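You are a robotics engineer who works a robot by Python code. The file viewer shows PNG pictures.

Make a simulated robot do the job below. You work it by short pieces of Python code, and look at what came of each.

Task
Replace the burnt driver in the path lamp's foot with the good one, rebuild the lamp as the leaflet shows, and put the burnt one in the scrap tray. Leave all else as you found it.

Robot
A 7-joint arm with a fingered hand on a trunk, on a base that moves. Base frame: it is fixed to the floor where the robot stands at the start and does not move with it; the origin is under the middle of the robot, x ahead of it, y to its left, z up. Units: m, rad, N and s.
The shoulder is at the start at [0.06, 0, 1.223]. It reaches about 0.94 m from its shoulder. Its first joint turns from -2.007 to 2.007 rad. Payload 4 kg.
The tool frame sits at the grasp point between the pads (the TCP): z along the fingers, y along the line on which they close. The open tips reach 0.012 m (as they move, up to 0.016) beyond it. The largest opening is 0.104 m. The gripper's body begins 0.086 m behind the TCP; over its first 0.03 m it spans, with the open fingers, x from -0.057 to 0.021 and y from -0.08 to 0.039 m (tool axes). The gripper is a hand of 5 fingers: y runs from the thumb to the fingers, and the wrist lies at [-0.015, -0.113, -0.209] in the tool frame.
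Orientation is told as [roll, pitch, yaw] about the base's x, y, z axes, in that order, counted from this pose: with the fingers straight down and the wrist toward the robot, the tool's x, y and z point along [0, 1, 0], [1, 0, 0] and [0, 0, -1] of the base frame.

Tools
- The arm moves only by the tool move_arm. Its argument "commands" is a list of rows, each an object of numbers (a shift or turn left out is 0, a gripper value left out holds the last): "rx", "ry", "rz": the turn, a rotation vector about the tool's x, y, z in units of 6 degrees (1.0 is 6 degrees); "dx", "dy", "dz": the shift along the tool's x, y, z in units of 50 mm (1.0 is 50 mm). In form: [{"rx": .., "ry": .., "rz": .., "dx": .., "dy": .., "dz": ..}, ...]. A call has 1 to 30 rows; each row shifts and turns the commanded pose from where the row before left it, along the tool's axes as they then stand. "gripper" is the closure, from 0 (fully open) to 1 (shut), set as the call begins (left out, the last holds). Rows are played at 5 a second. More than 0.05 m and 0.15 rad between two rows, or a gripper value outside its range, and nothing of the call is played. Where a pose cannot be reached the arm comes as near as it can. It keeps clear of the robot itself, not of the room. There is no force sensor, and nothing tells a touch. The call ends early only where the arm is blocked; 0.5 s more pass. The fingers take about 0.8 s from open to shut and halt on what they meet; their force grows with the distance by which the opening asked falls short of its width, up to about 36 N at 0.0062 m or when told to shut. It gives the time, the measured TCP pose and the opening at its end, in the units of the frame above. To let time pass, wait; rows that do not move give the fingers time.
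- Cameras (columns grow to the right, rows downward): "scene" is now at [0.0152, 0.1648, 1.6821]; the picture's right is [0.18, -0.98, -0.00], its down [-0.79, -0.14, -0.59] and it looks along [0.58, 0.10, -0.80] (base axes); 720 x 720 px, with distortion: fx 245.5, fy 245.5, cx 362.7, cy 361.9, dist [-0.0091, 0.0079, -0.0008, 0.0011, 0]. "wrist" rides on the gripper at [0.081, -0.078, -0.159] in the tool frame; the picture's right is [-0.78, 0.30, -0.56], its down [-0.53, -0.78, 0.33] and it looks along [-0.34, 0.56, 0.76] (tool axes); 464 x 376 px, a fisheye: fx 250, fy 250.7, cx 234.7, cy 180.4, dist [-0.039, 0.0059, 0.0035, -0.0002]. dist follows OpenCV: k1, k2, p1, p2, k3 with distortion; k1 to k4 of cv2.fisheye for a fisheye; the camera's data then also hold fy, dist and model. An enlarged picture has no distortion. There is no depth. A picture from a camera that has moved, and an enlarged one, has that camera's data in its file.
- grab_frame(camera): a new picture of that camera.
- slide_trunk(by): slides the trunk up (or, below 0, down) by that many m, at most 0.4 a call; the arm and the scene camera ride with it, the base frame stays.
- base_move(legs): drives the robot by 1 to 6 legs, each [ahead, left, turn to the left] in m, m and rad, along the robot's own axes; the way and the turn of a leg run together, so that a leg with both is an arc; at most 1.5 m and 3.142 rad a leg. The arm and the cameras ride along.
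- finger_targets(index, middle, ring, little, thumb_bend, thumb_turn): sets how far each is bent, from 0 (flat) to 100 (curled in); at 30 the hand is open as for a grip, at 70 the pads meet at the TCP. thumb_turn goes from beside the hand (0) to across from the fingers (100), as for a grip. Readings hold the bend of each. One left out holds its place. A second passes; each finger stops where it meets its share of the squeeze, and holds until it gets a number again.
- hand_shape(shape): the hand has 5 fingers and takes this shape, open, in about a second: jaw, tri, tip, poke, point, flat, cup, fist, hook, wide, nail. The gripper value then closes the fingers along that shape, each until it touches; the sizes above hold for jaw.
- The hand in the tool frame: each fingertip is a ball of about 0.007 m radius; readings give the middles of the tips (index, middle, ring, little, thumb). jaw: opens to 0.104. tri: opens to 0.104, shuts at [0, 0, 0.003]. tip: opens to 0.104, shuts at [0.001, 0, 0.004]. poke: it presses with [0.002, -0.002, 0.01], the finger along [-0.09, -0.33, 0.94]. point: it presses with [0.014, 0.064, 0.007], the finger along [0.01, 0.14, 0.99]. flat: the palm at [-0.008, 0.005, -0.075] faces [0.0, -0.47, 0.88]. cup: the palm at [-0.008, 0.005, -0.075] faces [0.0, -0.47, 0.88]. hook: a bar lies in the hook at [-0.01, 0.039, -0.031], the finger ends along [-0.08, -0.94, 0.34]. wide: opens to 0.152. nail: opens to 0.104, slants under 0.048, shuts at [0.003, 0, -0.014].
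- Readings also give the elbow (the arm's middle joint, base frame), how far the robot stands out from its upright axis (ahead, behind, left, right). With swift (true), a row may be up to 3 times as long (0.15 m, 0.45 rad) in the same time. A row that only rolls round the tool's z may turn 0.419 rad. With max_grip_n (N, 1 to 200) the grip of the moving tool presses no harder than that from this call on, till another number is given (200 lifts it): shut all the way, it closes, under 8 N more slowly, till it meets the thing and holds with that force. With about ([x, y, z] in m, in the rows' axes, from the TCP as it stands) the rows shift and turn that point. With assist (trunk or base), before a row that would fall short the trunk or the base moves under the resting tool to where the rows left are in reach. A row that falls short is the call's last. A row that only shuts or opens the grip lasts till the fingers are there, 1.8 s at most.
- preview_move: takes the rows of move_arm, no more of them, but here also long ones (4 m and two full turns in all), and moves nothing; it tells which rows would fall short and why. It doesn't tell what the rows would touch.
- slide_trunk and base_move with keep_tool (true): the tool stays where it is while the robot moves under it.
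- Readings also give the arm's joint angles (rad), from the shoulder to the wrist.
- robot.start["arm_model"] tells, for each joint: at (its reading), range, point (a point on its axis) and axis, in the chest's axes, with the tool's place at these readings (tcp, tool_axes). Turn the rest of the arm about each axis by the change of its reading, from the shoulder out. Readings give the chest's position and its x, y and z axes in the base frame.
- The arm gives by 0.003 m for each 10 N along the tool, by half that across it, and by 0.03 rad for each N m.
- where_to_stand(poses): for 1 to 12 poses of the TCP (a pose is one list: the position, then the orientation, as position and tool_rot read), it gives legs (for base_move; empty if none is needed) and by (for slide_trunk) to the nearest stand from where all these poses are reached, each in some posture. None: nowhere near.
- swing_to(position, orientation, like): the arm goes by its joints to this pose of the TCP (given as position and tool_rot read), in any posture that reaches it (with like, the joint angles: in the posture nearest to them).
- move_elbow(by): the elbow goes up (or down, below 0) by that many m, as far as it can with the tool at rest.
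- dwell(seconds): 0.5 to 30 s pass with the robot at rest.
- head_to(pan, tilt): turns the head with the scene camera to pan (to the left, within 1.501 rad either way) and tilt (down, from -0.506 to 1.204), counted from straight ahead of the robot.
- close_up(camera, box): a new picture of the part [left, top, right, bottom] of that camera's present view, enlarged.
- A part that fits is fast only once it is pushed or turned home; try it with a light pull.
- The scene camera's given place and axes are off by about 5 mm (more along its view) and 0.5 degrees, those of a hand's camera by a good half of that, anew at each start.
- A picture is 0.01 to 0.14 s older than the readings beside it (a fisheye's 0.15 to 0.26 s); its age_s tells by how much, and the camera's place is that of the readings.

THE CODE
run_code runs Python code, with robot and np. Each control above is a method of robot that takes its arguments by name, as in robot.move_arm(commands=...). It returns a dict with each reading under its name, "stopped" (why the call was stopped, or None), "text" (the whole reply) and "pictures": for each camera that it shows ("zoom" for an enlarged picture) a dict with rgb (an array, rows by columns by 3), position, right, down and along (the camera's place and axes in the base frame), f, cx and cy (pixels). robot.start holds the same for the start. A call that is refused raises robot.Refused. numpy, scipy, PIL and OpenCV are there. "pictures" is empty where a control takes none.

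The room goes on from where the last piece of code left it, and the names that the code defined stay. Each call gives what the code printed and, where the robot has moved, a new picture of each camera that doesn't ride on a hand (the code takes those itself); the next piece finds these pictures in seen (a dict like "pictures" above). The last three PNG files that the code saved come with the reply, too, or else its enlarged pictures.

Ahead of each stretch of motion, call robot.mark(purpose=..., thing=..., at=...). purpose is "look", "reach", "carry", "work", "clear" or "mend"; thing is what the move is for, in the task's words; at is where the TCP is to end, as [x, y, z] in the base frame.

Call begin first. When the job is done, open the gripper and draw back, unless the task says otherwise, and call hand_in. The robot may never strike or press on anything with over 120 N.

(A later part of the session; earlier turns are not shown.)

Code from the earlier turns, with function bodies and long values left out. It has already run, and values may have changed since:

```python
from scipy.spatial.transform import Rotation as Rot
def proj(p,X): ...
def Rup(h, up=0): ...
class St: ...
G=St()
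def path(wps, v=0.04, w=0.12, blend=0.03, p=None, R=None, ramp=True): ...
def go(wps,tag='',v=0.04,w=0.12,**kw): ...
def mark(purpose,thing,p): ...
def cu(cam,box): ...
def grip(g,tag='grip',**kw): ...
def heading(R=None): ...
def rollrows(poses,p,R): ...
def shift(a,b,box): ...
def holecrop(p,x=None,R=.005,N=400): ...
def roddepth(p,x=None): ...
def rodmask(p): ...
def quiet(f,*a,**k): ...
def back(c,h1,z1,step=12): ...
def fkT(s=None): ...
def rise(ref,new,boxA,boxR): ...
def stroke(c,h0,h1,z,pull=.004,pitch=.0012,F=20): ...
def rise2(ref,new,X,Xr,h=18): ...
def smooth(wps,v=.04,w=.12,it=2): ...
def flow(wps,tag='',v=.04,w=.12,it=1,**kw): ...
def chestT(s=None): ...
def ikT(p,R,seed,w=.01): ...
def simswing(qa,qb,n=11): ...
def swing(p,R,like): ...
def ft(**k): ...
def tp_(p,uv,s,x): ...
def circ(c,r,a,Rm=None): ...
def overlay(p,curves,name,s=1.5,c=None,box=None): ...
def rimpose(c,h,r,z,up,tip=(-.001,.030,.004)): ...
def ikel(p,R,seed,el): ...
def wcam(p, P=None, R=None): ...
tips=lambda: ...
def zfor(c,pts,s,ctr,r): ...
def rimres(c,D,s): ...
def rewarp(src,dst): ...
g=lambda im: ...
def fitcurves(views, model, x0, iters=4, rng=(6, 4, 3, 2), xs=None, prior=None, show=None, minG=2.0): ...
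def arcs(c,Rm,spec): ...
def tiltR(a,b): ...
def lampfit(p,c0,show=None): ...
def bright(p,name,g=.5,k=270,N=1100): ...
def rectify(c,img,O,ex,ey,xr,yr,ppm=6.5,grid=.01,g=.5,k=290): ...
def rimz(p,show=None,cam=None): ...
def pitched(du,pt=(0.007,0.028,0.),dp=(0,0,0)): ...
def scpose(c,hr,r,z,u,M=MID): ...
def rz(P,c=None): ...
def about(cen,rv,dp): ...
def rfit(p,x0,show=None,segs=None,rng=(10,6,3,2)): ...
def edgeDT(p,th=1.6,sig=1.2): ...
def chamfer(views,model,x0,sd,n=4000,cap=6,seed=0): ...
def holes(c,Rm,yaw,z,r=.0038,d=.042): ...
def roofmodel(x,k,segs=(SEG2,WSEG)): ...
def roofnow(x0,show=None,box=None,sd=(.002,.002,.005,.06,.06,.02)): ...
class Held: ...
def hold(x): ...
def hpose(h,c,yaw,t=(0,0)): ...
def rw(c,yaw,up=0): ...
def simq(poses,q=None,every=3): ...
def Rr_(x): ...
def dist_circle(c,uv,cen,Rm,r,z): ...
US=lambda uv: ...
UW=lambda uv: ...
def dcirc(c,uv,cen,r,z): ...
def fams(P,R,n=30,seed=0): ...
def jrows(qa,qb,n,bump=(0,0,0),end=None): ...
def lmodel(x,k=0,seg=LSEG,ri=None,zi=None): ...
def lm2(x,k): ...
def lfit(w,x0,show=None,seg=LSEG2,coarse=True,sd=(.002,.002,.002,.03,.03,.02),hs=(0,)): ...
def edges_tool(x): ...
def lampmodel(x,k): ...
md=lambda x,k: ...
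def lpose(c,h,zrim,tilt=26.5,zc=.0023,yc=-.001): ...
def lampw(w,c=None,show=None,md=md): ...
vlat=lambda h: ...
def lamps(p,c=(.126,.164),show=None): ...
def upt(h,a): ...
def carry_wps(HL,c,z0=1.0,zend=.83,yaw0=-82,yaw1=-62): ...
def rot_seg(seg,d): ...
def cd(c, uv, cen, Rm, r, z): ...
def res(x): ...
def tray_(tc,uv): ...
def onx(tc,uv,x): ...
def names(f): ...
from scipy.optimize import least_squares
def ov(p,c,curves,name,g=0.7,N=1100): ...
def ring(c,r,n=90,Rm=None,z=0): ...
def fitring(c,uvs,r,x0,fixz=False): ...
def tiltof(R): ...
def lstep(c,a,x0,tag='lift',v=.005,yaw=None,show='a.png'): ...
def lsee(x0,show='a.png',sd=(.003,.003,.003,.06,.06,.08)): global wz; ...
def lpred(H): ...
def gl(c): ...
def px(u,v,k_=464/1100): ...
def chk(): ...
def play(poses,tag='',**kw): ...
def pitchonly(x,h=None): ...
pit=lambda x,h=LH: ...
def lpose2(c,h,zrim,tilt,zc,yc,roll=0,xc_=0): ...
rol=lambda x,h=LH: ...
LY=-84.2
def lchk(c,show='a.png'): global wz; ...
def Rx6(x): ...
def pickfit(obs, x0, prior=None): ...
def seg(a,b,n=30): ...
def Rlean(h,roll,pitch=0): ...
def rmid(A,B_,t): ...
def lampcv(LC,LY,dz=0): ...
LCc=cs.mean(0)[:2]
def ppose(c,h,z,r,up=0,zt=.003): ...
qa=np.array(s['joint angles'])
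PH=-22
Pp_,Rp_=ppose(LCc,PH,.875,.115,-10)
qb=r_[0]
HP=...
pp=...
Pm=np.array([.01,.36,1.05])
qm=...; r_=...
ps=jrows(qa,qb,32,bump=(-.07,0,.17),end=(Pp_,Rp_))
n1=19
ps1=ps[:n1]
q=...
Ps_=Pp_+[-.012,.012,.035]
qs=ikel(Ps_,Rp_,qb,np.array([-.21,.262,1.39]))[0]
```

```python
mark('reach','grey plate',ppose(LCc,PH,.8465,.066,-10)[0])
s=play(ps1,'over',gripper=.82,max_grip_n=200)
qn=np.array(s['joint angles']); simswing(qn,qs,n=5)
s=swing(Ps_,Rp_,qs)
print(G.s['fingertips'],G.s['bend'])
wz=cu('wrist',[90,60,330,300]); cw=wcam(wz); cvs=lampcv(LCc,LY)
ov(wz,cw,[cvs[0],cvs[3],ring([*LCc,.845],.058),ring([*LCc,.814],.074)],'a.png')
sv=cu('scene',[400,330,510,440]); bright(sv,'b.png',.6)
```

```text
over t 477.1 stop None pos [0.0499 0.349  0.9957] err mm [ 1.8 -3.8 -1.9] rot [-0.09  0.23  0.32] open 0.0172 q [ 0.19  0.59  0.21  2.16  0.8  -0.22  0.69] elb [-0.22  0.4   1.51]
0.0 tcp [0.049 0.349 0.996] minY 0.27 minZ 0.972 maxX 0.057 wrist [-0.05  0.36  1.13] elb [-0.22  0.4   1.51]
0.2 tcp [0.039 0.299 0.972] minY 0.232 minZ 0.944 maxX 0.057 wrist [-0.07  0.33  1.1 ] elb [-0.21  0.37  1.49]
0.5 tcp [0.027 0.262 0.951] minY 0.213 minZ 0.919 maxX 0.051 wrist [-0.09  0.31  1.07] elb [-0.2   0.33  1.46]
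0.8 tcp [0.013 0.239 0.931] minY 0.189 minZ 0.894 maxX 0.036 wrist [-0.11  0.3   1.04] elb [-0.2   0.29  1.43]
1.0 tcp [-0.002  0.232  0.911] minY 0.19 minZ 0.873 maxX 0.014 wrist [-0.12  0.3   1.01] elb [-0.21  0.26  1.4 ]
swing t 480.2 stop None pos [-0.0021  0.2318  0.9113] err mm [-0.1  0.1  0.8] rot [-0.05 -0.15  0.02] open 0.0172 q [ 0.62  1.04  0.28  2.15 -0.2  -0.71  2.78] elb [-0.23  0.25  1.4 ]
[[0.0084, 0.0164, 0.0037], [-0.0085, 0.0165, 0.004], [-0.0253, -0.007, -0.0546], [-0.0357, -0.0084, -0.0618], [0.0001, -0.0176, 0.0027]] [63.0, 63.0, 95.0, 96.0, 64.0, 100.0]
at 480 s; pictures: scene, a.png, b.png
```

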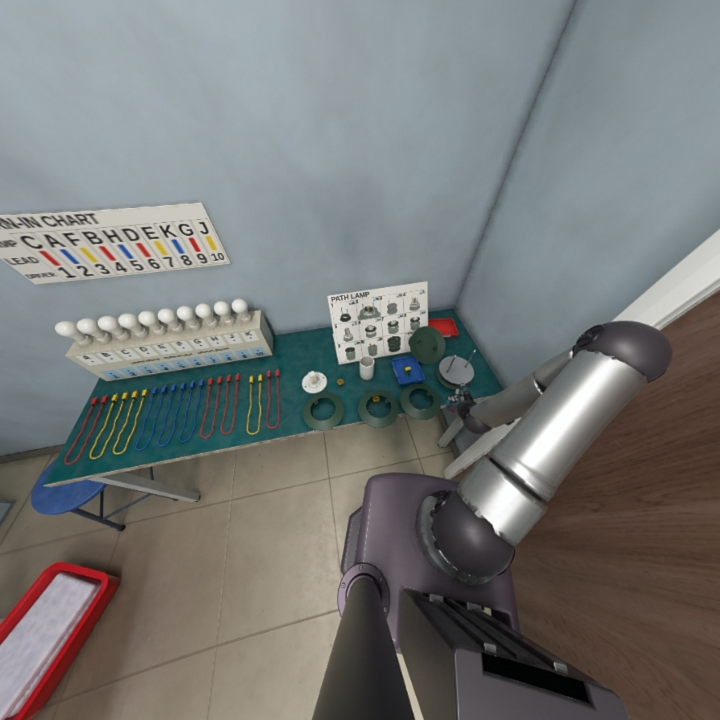

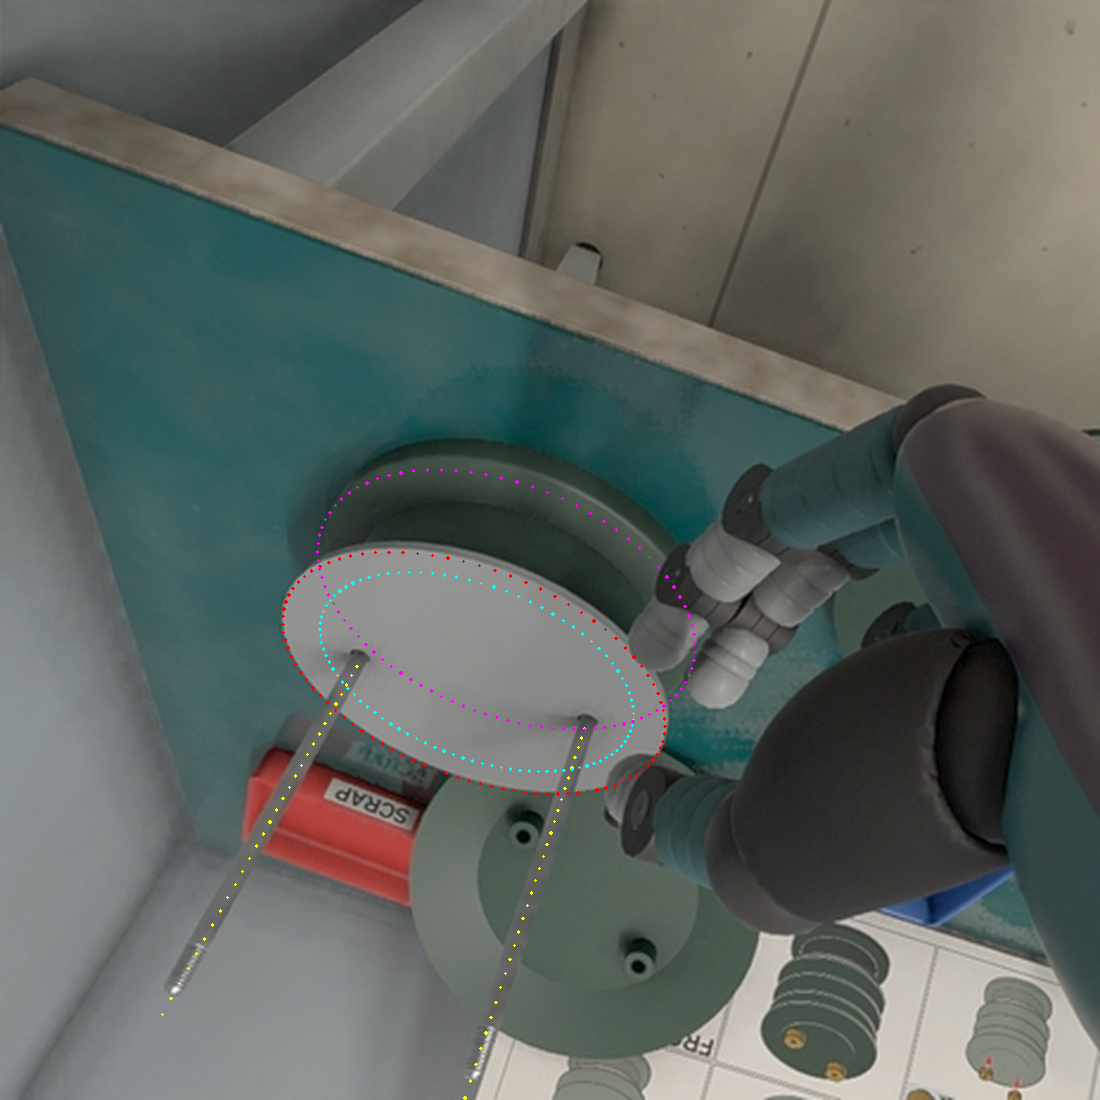

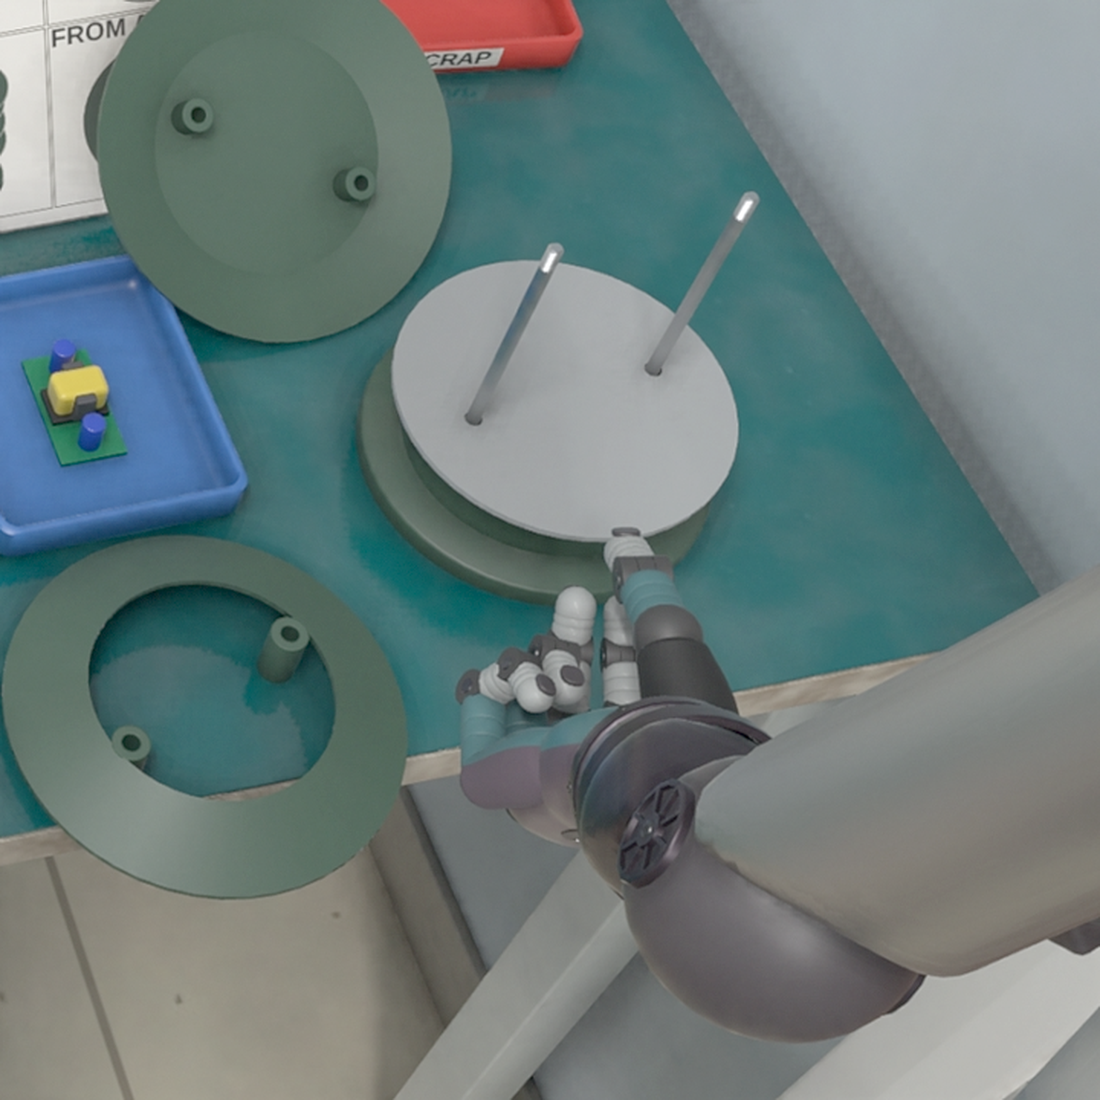

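```python
from scipy.ndimage import map_coordinates, gaussian_filter
def efit(views,model,x0,prior,rngs=(8,5,3,2),show=None,minG=1.2,extra=None):
    # views: list of (pic,cam); model(x,i)-> list of (N,3) polylines
    x=np.array(x0,float); prior=np.array(prior,float)
    ims=[[gaussian_filter(np.log(p['rgb'][...,k_].astype(float)+8)*60,.7) for k_ in range(3)] for p,c in views]
    for rng in rngs:
        ob=[]
        for i,(p,c) in enumerate(views):
            H,W=p['rgb'].shape[:2]
            for j,P in enumerate(model(x,i)):
                u=proj(c,P); t=np.gradient(u,axis=0); t/=np.linalg.norm(t,axis=1)[:,None]+1e-9; n=np.c_[-t[:,1],t[:,0]]
                ss=np.arange(-rng-1,rng+1.01,.25); S=u[:,None]+ss[None,:,None]*n[:,None]
                g=np.sqrt(sum(np.gradient(map_coordinates(im,[S[...,1],S[...,0]],order=1,mode='nearest'),.25,axis=1)**2 for im in ims[i])/3)
                g[:,:4]=0; g[:,-4:]=0
                gw=g*np.exp(-.5*(ss/(1.2*rng))**2)
                b=gw.argmax(1); gm=g[np.arange(len(b)),b]
                ok=(gm>minG)&(u[:,0]>4)&(u[:,0]<W-5)&(u[:,1]>4)&(u[:,1]<H-5)&(b>4)&(b<len(ss)-5)
                ob.append((i,j,ok,u+ss[b][:,None]*n,n))
        def res(y):
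            M={i:model(y,i) for i in range(len(views))}
            r=[((proj(views[i][1],M[i][j])-e)*n).sum(1)[ok] for i,j,ok,e,n in ob]
            r.append((y-x0)/prior)
            if extra: r.append(extra(y))
            return np.concatenate(r)
        o=least_squares(res,x,x_scale=np.minimum(prior,.01),loss='cauchy',f_scale=.8); x=o.x
    nn=sum(ok.sum() for _,_,ok,_,_ in ob); med=np.median(np.abs(o.fun[:nn]))
    if show: 
        for i,(p,c) in enumerate(views):
            if i<len(show) and show[i]: ov(p,c,model(x,i),show[i])
    return x,(int(nn),round(float(med),2))
def arc3(c,Rm,r,z,a0,a1,st=3):
    a=np.radians(np.arange(a0,a1+.1,st)); return c+np.c_[r*np.cos(a),r*np.sin(a),z+0*a]@Rm.T
def platemodel(segs,holes=True):
    def md(x,i):
        Rt_=Rot.from_rotvec([x[3],x[4],0]).as_matrix()
        out=[arc3(x[:3],Rt_,.07,z,a0,a1) for z,a0,a1 in segs[i]]
        if holes:
            for sg in(-1,1): out.append(arc3(x[:3]+Rt_@np.array([sg*.0425*np.cos(x[5]),sg*.0425*np.sin(x[5]),0]),Rt_,.0035,0,0,330,30))
        return out
    return md
xp,q_=efit([(wz,cw)],platemodel([[(0,-160,30),(-.003,130,230),(0,130,200)]],False),np.r_[LCc,.848,0,0,np.radians(LY)],[.004,.004,.004,.002,.002,.001],show=['a.png']); print(xp,q_)
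Pq,Rq=ppose(xp[:2],PH,xp[2]-.0015,.097,-10)
s=go([(Pq+[-.008,.003,.02],Rq),(Pq,Rq)],'down',v=.02)
wz=cu('wrist',[120,120,330,330]); cw=wcam(wz)
xq,q_=efit([(wz,cw)],platemodel([[(0,-160,0),(-.003,180,240),(0,180,200)]],False),xp,[.004,.004,.004,.002,.002,.001],show=['a.png']); print(xq,q_)
sv=cu('scene',[420,345,495,420]); bright(sv,'b.png',.6)
```

```text
[ 0.1175  0.1753  0.8479  0.0007 -0.0011 -1.4696] (103, 0.1)
down t 481.9 stop None pos [0.0251 0.2142 0.8475] err mm [0.3 1.5 0.5] rot [-0.09 -0.13  0.08] open 0.0172 q [ 0.72  1.29  0.39  1.95 -0.15 -0.68  2.57] elb [-0.24  0.2   1.32]
[ 0.1186  0.173   0.8476  0.0015 -0.0008 -1.4696] (77, 0.03)
at 482 s; pictures: scene, a.png, b.png
```

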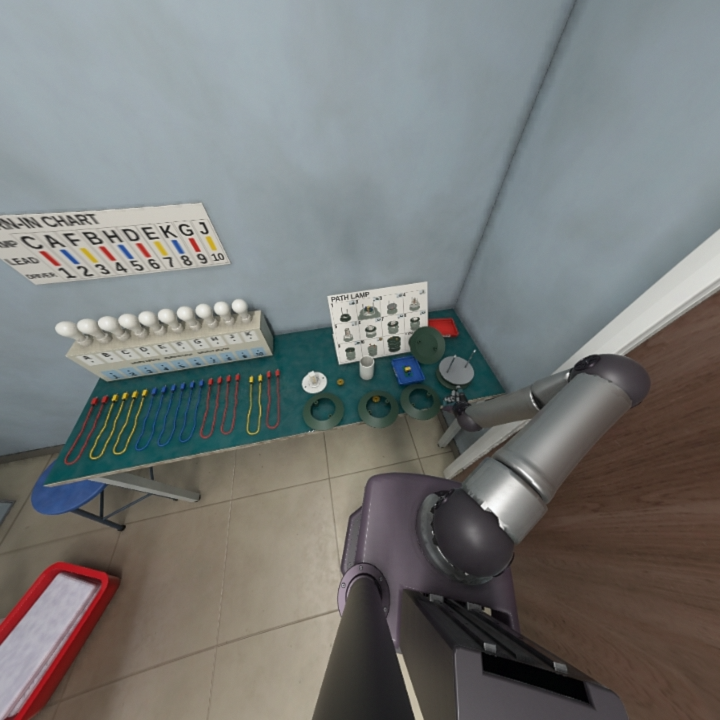

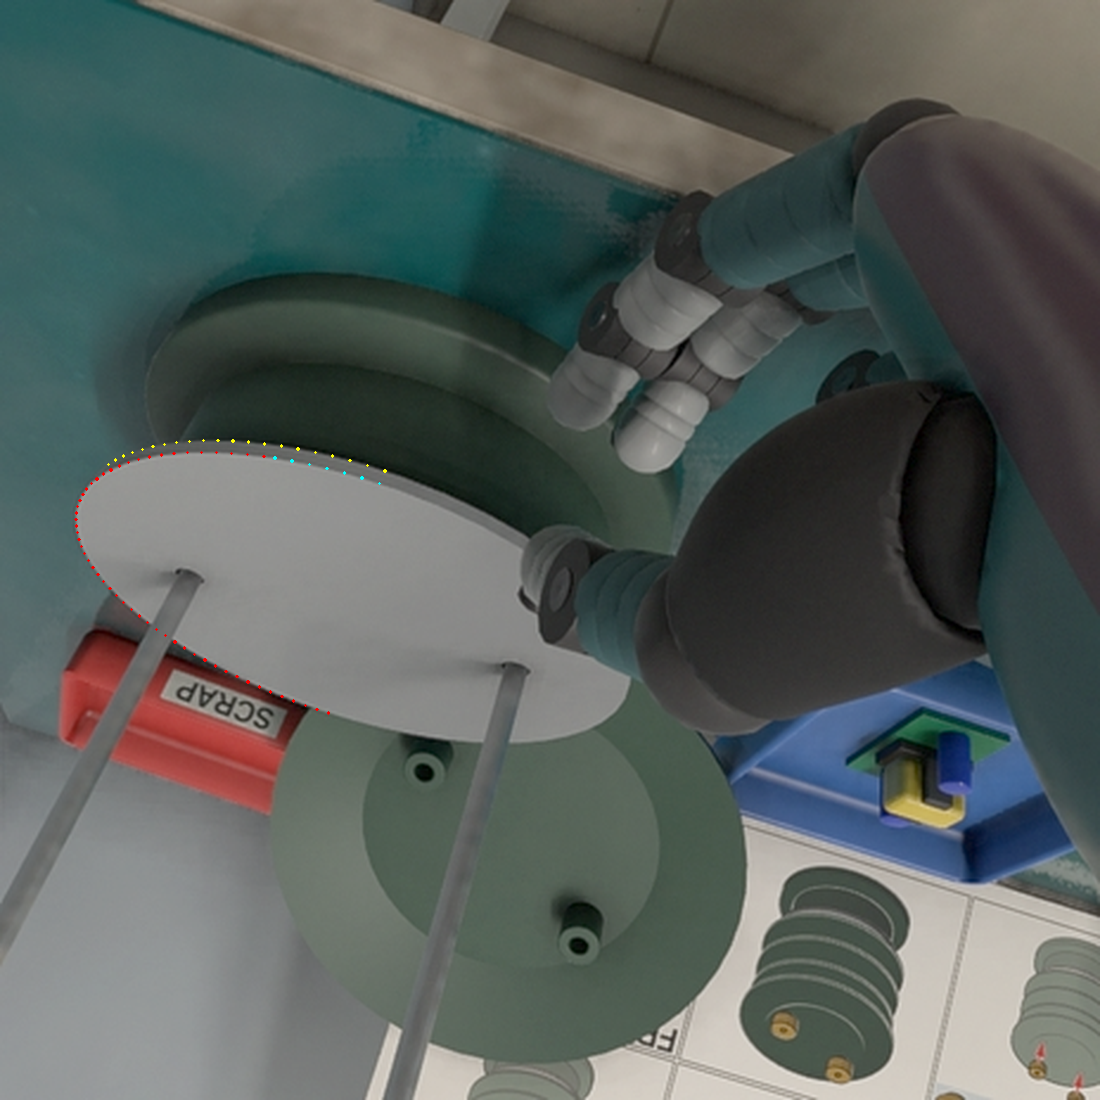

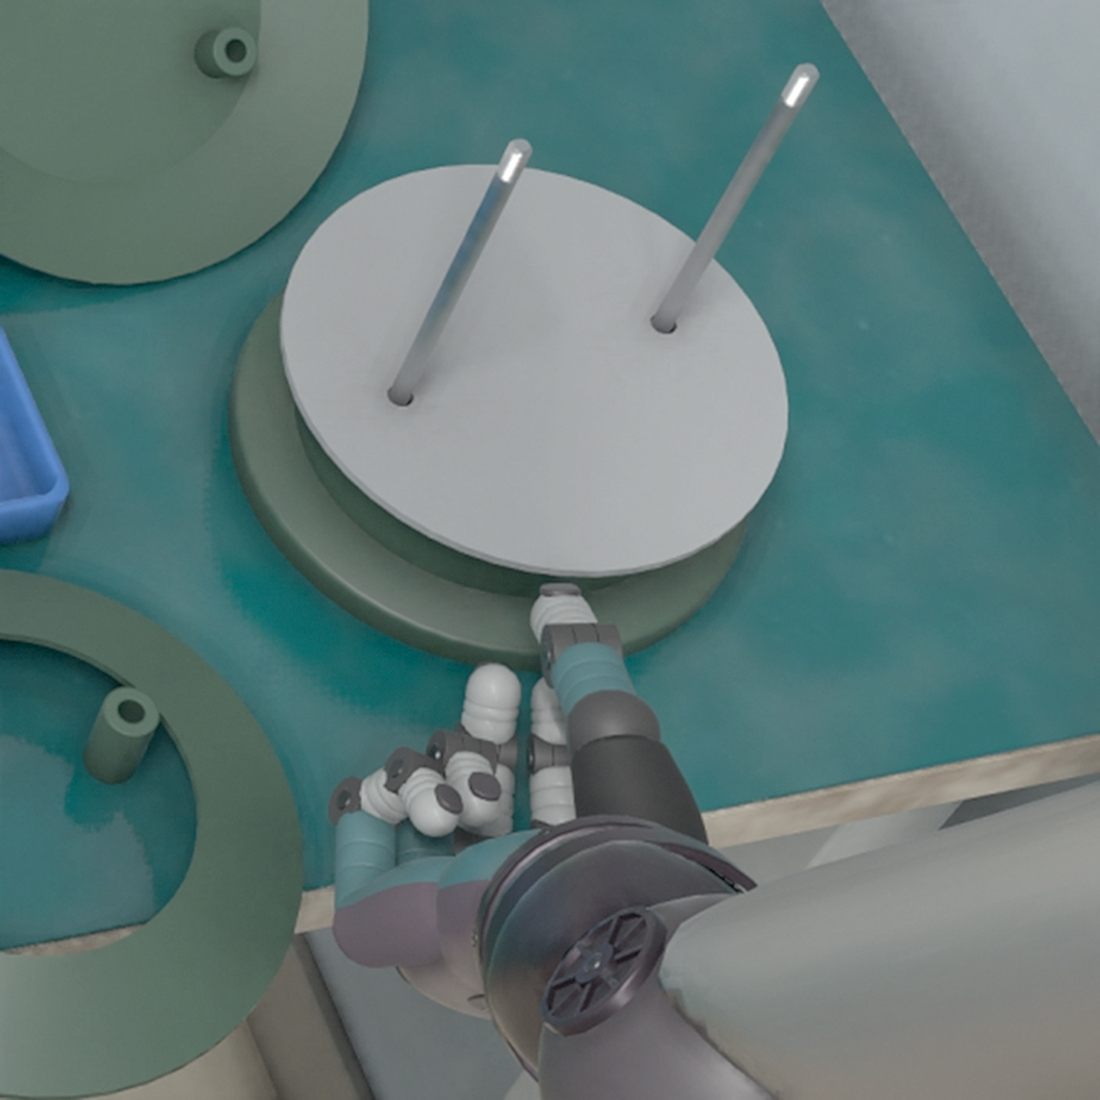

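```python
PC=np.array([.1183,.1738]); zu=.8446
def fpose(c,h,rt,zt,up,yt=.0165):
    # pose that puts the middle between the two finger tips' centres at radius rt (along heading), height zt
    R=Rup(h,up); u=np.array([np.cos(np.radians(h)),np.sin(np.radians(h)),0])
    return np.r_[c,zt]-u*rt-R@np.array([0,yt,.0039]),R
wps=[fpose(PC,PH,.075,.832,-10),fpose(PC,PH,.0662,.835,-10),fpose(PC,PH,.066,.850,-10),fpose(PC,PH,.062,.8555,-10),fpose(PC,PH,.053,.8575,-10)]
ps=path(wps,.007,.05); simq(ps,every=4)
mark('work','grey plate',wps[-1][0])
s=play(ps,'under')
wz=cu('wrist',[120,120,330,330]); cw=wcam(wz)
tl=np.radians(upt(PH,-10.3))
x0=np.r_[PC,.858,tl,np.radians(LY)]
xq,q_=efit([(wz,cw)],platemodel([[(0,-170,60),(-.003,185,240)]],False),x0,[.004,.004,.004,.05,.05,.001],rngs=(12,8,5,3),show=['a.png']); print(np.round(xq[:3],4),pit(xq,PH),rol(xq,PH),q_)
sv=cu('scene',[420,345,495,420]); bright(sv,'b.png',.6)
```

```text
0 [0.028 0.211 0.847] [ 0.71  1.29  0.39  1.94 -0.15 -0.67  2.57] 0.0 elb [-0.23  0.21  1.32] wr [-0.14  0.3   0.99]
4 [0.052 0.201 0.85 ] [ 0.68  1.28  0.4   1.87 -0.12 -0.61  2.58] 0.0 elb [-0.22  0.21  1.32] wr [-0.12  0.28  1.  ]
8 [0.06  0.198 0.872] [ 0.67  1.22  0.41  1.88 -0.08 -0.57  2.58] 0.0 elb [-0.22  0.22  1.34] wr [-0.11  0.28  1.02]
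10 [0.068 0.194 0.874] [ 0.66  1.21  0.41  1.86 -0.07 -0.54  2.58] 0.0 elb [-0.22  0.22  1.35] wr [-0.1   0.28  1.02]
under t 484.6 stop None pos [0.0672 0.1939 0.874 ] err mm [-1.  -0.1 -0.4] rot [0.01 0.01 0.02] open 0.0178 q [ 0.67  1.22  0.42  1.86 -0.06 -0.55  2.56] elb [-0.22  0.22  1.34]
[0.1199 0.1745 0.8594] -9.24625105791277 -1.4354201947110756 (90, 0.08)
at 485 s; pictures: scene, a.png, b.png
```

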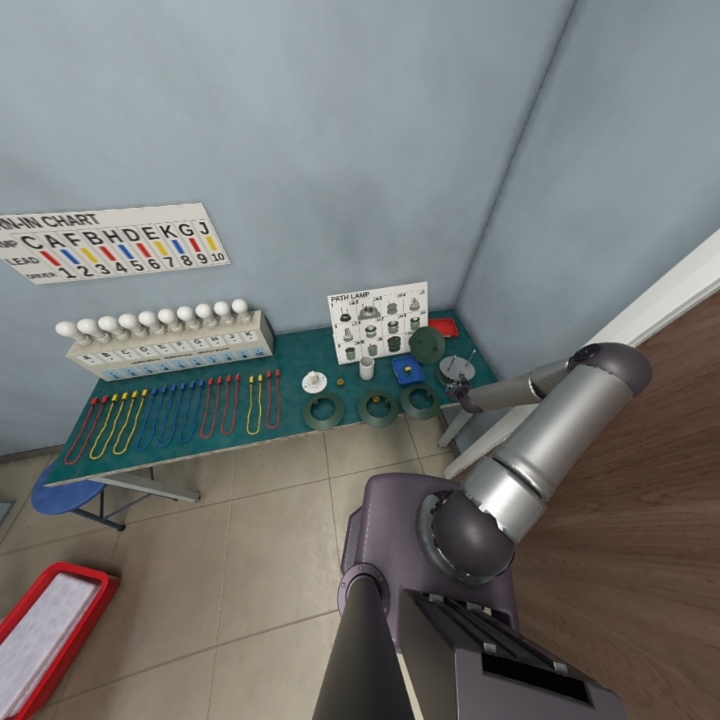

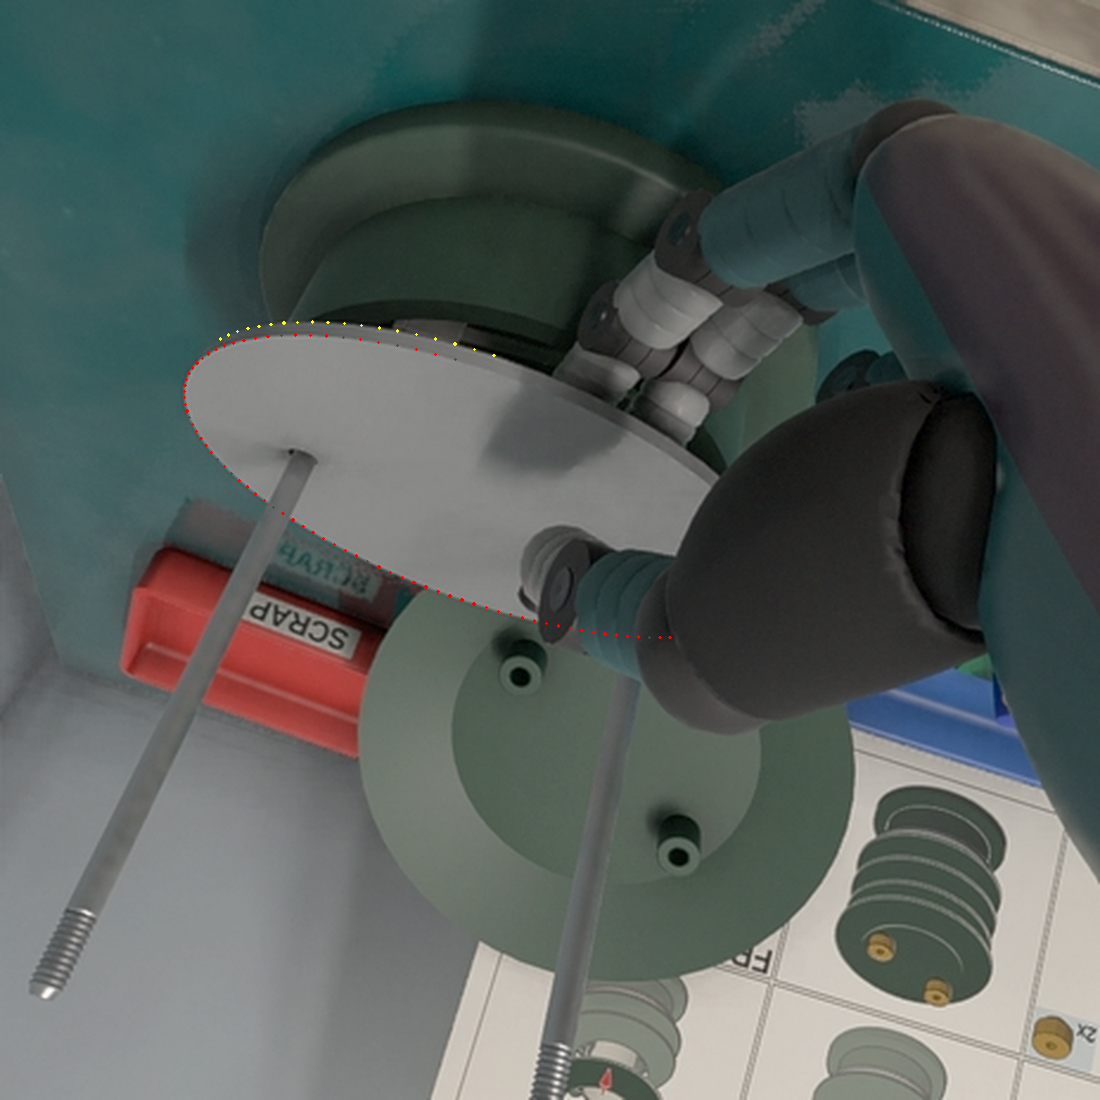

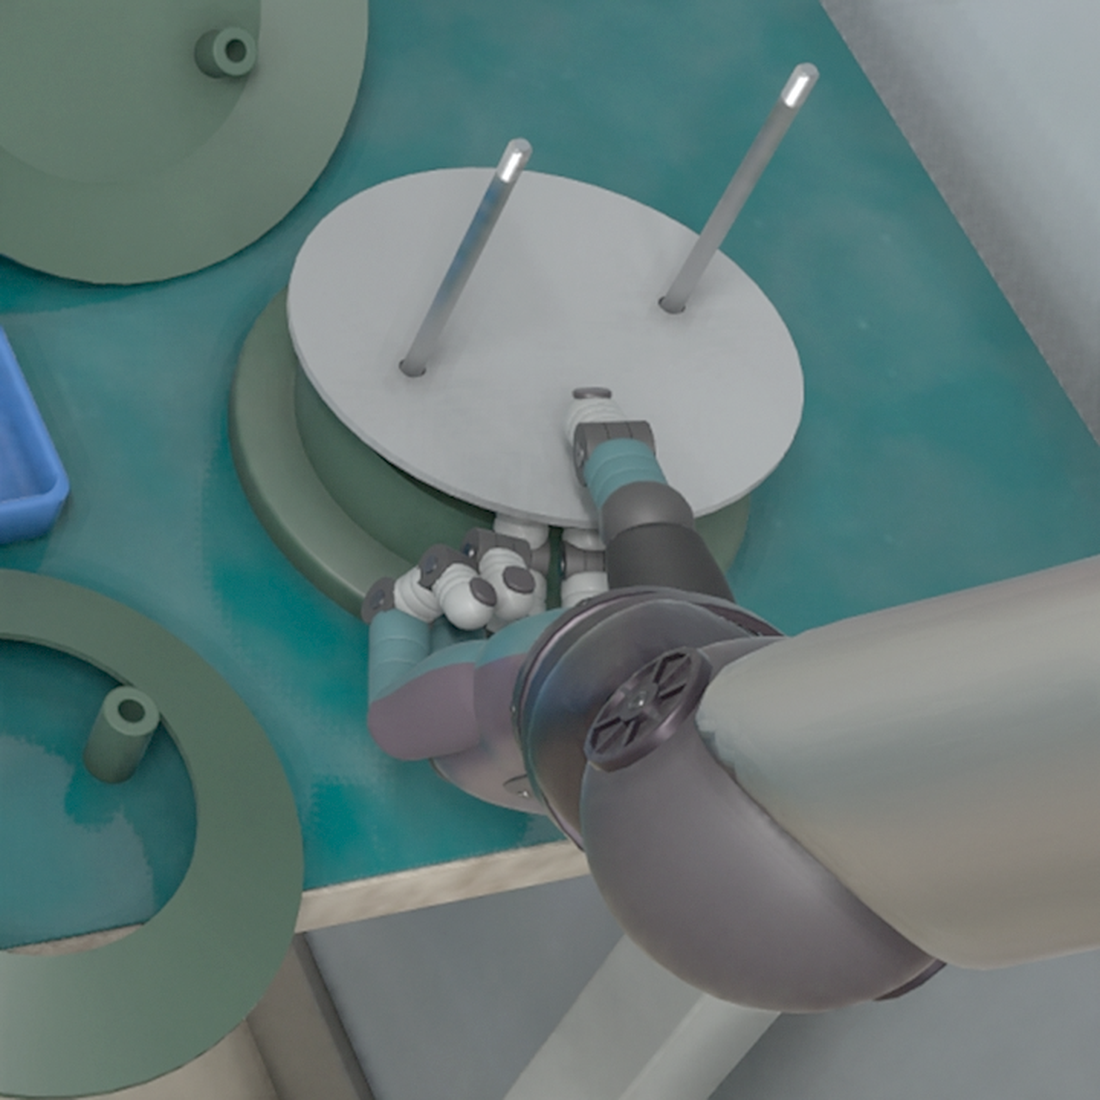

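```python
s=grip(1.0,max_grip_n=200)
PSEG=[[(0,-170,20),(-.003,185,240)]]
def pchk(x0,show='a.png',rngs=(14,8,5,3),seg=None):
    global wz,cw
    wz=cu('wrist',[120,120,330,330]); cw=wcam(wz)
    x,q_=efit([(wz,cw)],platemodel(seg or PSEG,False),x0,[.004,.004,.004,.06,.06,.001],rngs=rngs,show=[show])
    ct=(x[:3]-G.p)@G.R
    print('  plate',np.round(x[:3],4),'pitch %.1f roll %.1f'%(pit(x,PH),rol(x,PH)),q_,'in tool',np.round(ct,4),'hand up %.1f'%np.degrees(np.arcsin(G.R[2,2])))
    return x
xq=pchk(np.r_[xq[:2],.8635,np.radians(upt(PH,-12)),xq[5]])
sv=cu('scene',[420,345,495,420]); bright(sv,'b.png',.6)
```

```text
grip t 486.4 stop None pos [0.0677 0.1924 0.8755] err mm [-0.5 -1.6  1.1] rot [-0.    0.02 -0.03] open 0.0021 q [ 0.67  1.22  0.42  1.86 -0.06 -0.55  2.56] elb [-0.22  0.22  1.35]
   tips [[0.0071, 0.0099, 0.0039], [-0.0075, 0.0112, 0.0024], [-0.0244, -0.0063, -0.0632], [-0.0361, -0.0067, -0.0682], [0.0007, -0.0012, 0.0011]] [68.0, 69.0, 100.0, 100.0, 75.0, 100.0]
  plate [0.1188 0.1759 0.8642] pitch -7.0 roll -0.2 (79, 0.11) in tool [-0.0021  0.0008  0.0547] hand up -10.0
at 486 s; pictures: scene, a.png, b.png
```

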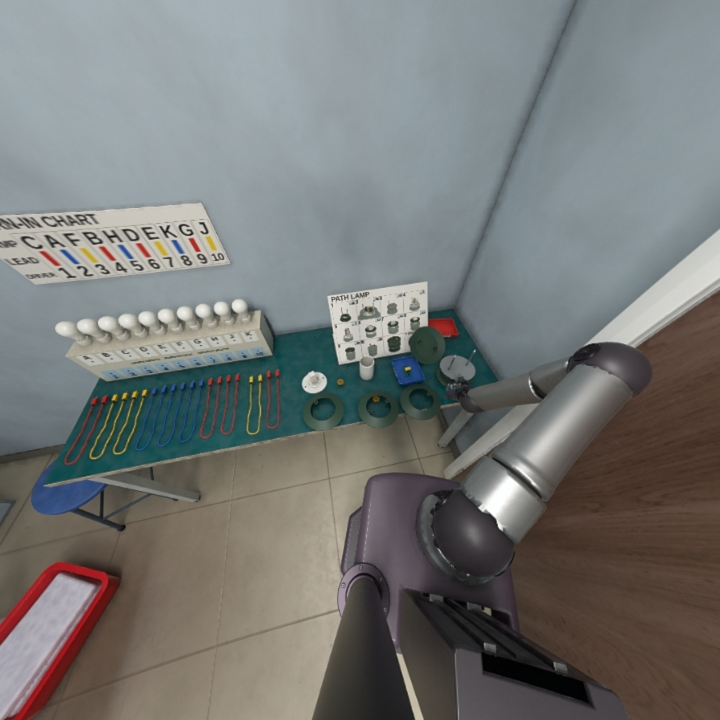

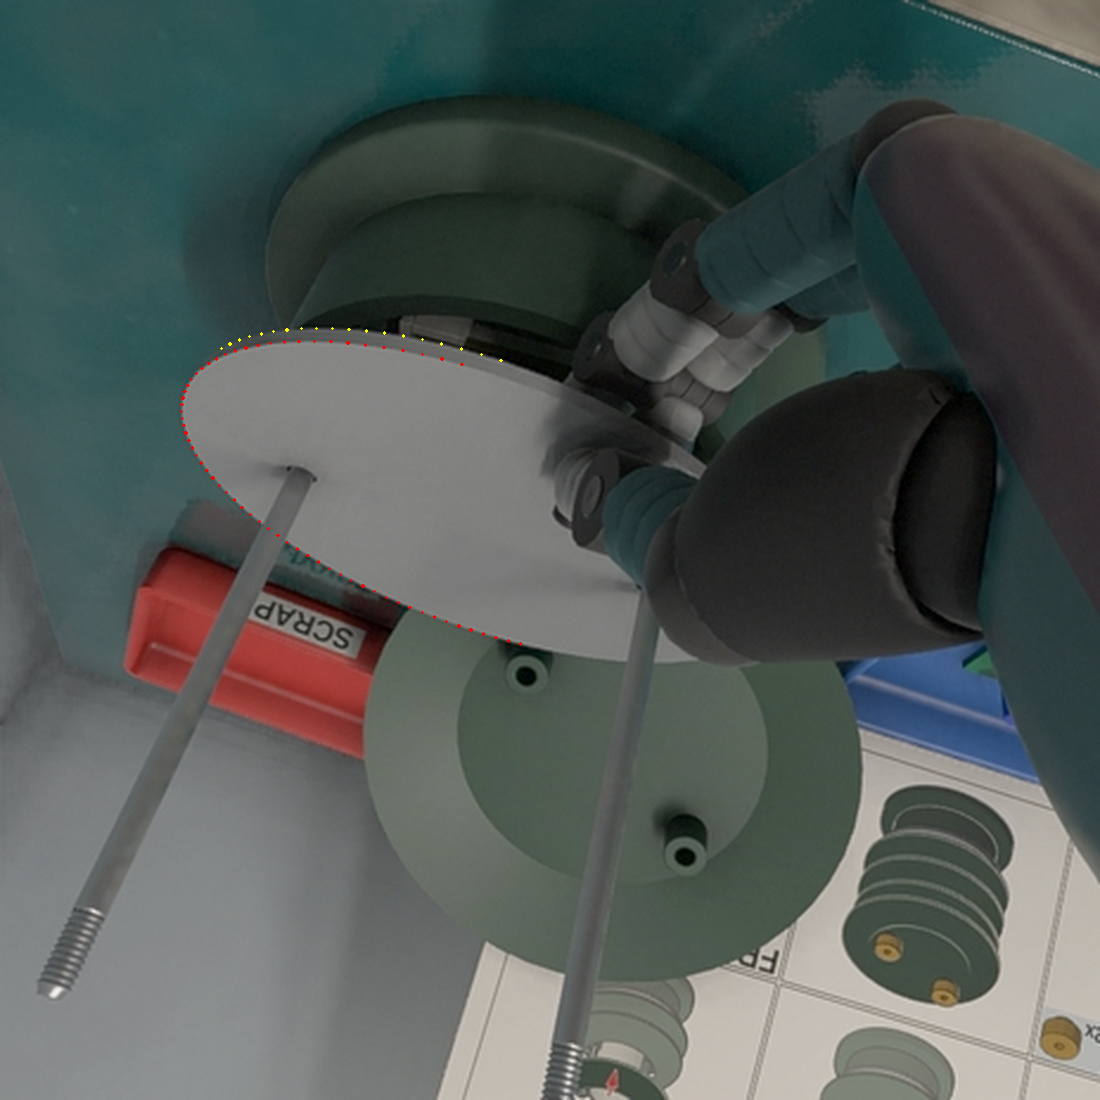

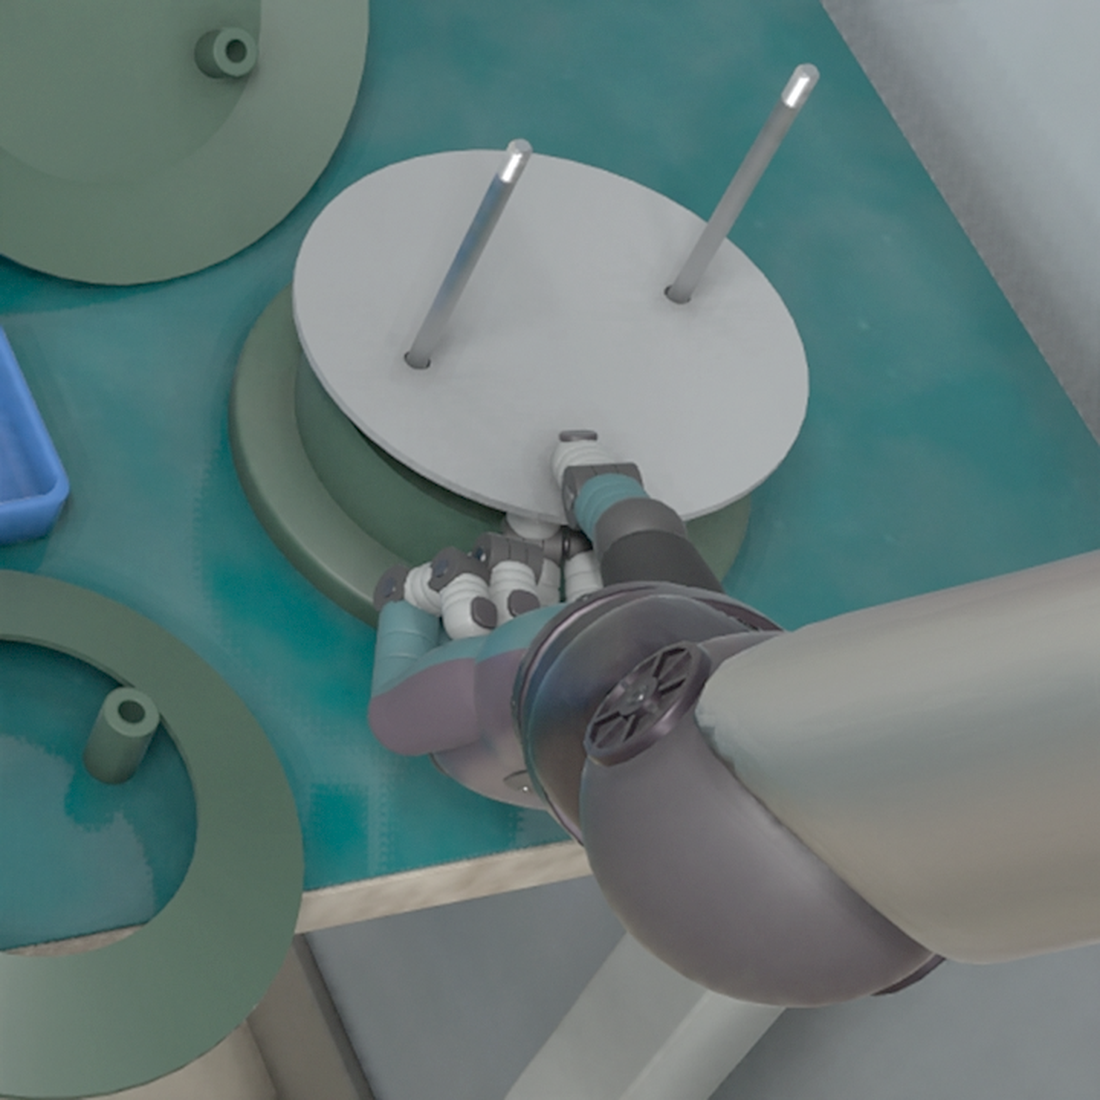

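```python
HP_=hold(xq); PC=np.array([.1184,.1755])
mark('carry','grey plate',[.155,.54,.90])
s=go([hpose(HP_,np.r_[PC,.885],LY,(0,0)),hpose(HP_,np.r_[PC,.905],LY,(0,0))],'lift',v=.01,w=.04)
xq=pchk(lpred(HP_),show='b.png')
sv=cu('scene',[420,325,505,410]); bright(sv,'c.png',.6)
```

```text
lift t 488.3 stop None pos [0.0669 0.1946 0.9078] err mm [-0.1  0.6 -0.9] rot [ 0.21  0.21 -0.17] open 0.0017 q [ 0.74  1.2   0.47  1.93 -0.16 -0.66  2.59] elb [-0.25  0.21  1.35]
  plate [0.1186 0.1758 0.9056] pitch 0.6 roll -3.4 (78, 0.04) in tool [-0.0025  0.0002  0.0547] hand up -3.0
at 488 s; pictures: scene, b.png, c.png
```

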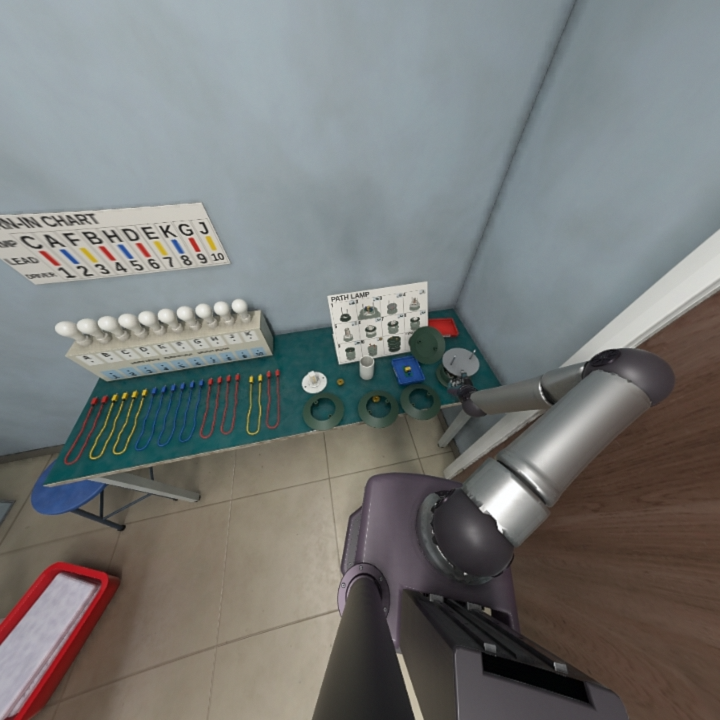

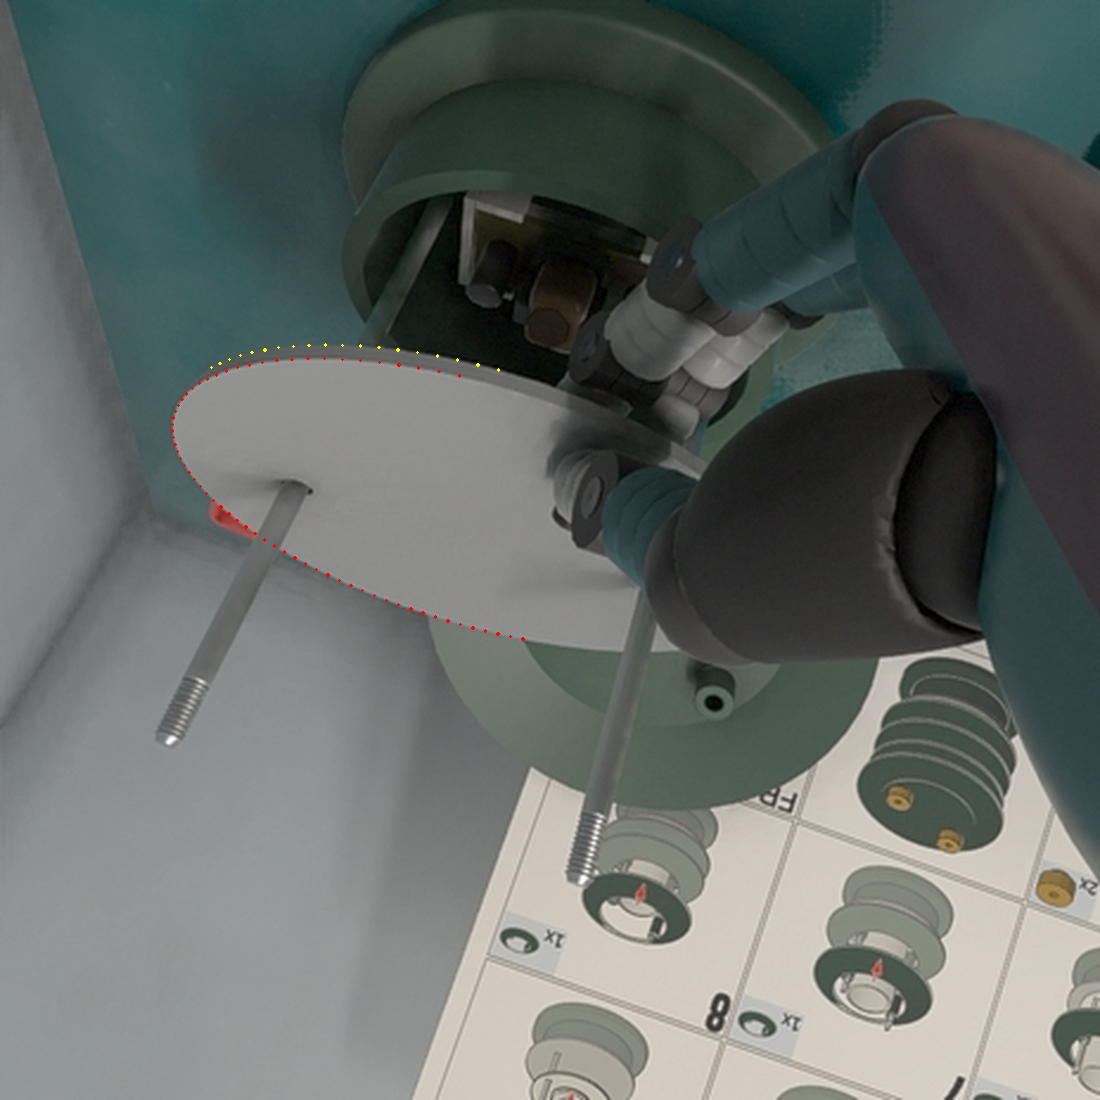

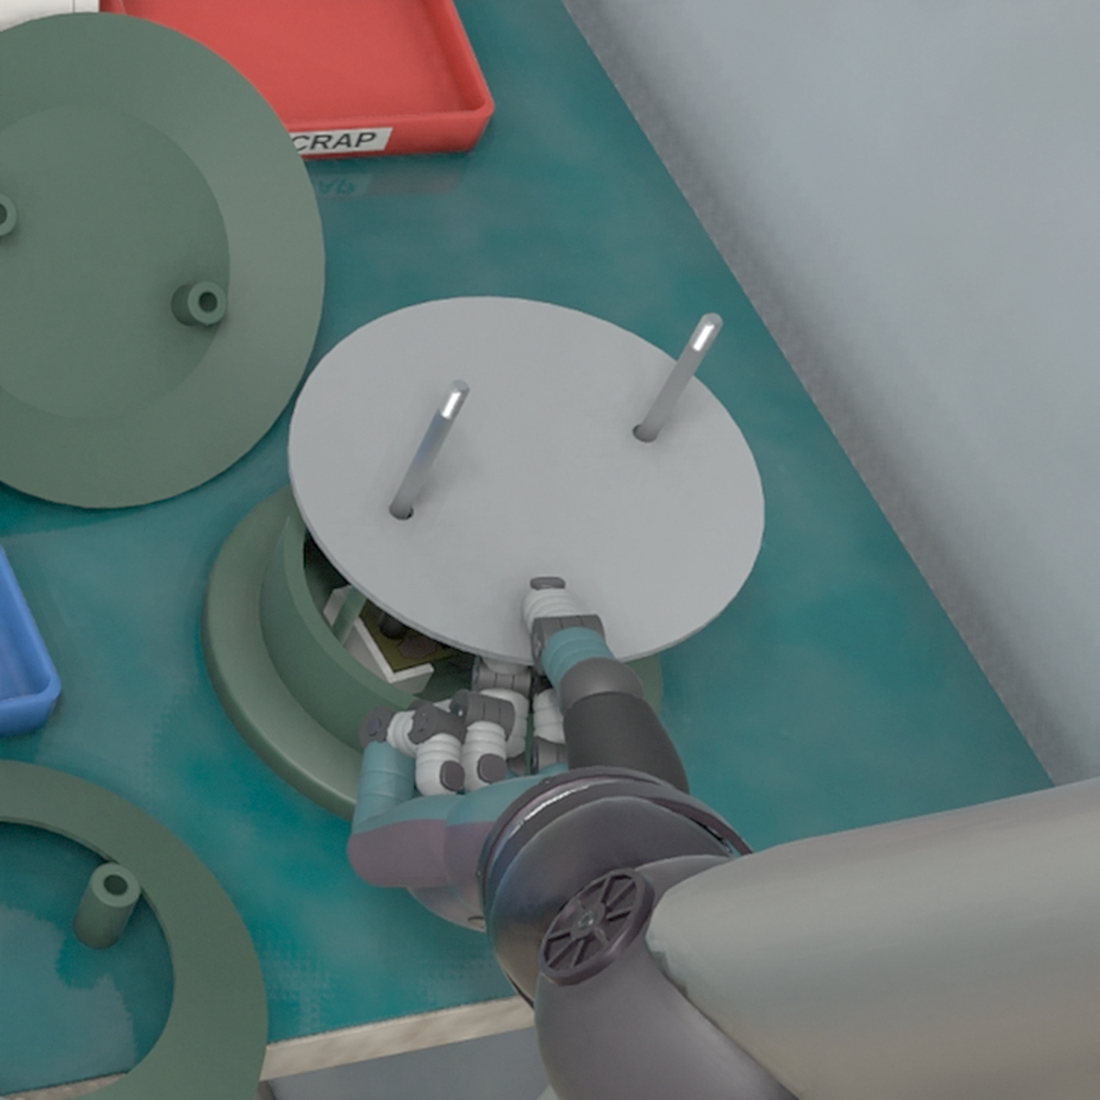

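```python
HP_=hold(xq)
s=go([hpose(HP_,np.r_[PC,.948],LY,(0,0))],'lift',v=.012,w=.03)
xq=pchk(lpred(HP_),show='b.png'); print(G.s['fingertips'])
if abs(rol(xq,PH))<3.5 and abs(pit(xq,PH))<3:
    HP_=hold(xq)
    s=go([hpose(HP_,np.r_[PC,.990],LY,(0,0))],'lift',v=.012,w=.03)
    xq=pchk(lpred(HP_),show='a.png')
sv=cu('scene',[420,310,515,405]); bright(sv,'c.png',.6)
```

```text
lift t 489.9 stop None pos [0.0649 0.1926 0.9492] err mm [-1.9 -0.8 -2.3] rot [ 0.16  0.37 -0.37] open 0.0013 q [ 0.84  1.09  0.57  1.99 -0.11 -0.55  2.56] elb [-0.28  0.22  1.38]
  plate [0.1189 0.175  0.9476] pitch -0.6 roll -2.6 (81, 0.05) in tool [-0.0022  0.0005  0.0554] hand up -3.6
[[0.0089, 0.0081, 0.0041], [-0.0102, 0.0106, 0.0029], [-0.0254, -0.0052, -0.0651], [-0.0367, -0.0052, -0.0705], [-0.0005, -0.0012, 0.0013]]
lift t 491.6 stop None pos [0.0658 0.1941 0.9902] err mm [-0.4  0.3 -3. ] rot [0.1  0.26 0.11] open 0.0018 q [ 0.9   1.    0.64  2.03 -0.13 -0.47  2.62] elb [-0.31  0.22  1.42]
  plate [0.1186 0.1764 0.9909] pitch -0.1 roll 3.3 (67, 0.11) in tool [-0.0032 -0.0003  0.0552] hand up -3.0
at 492 s; pictures: scene, b.png, a.png, c.png
```

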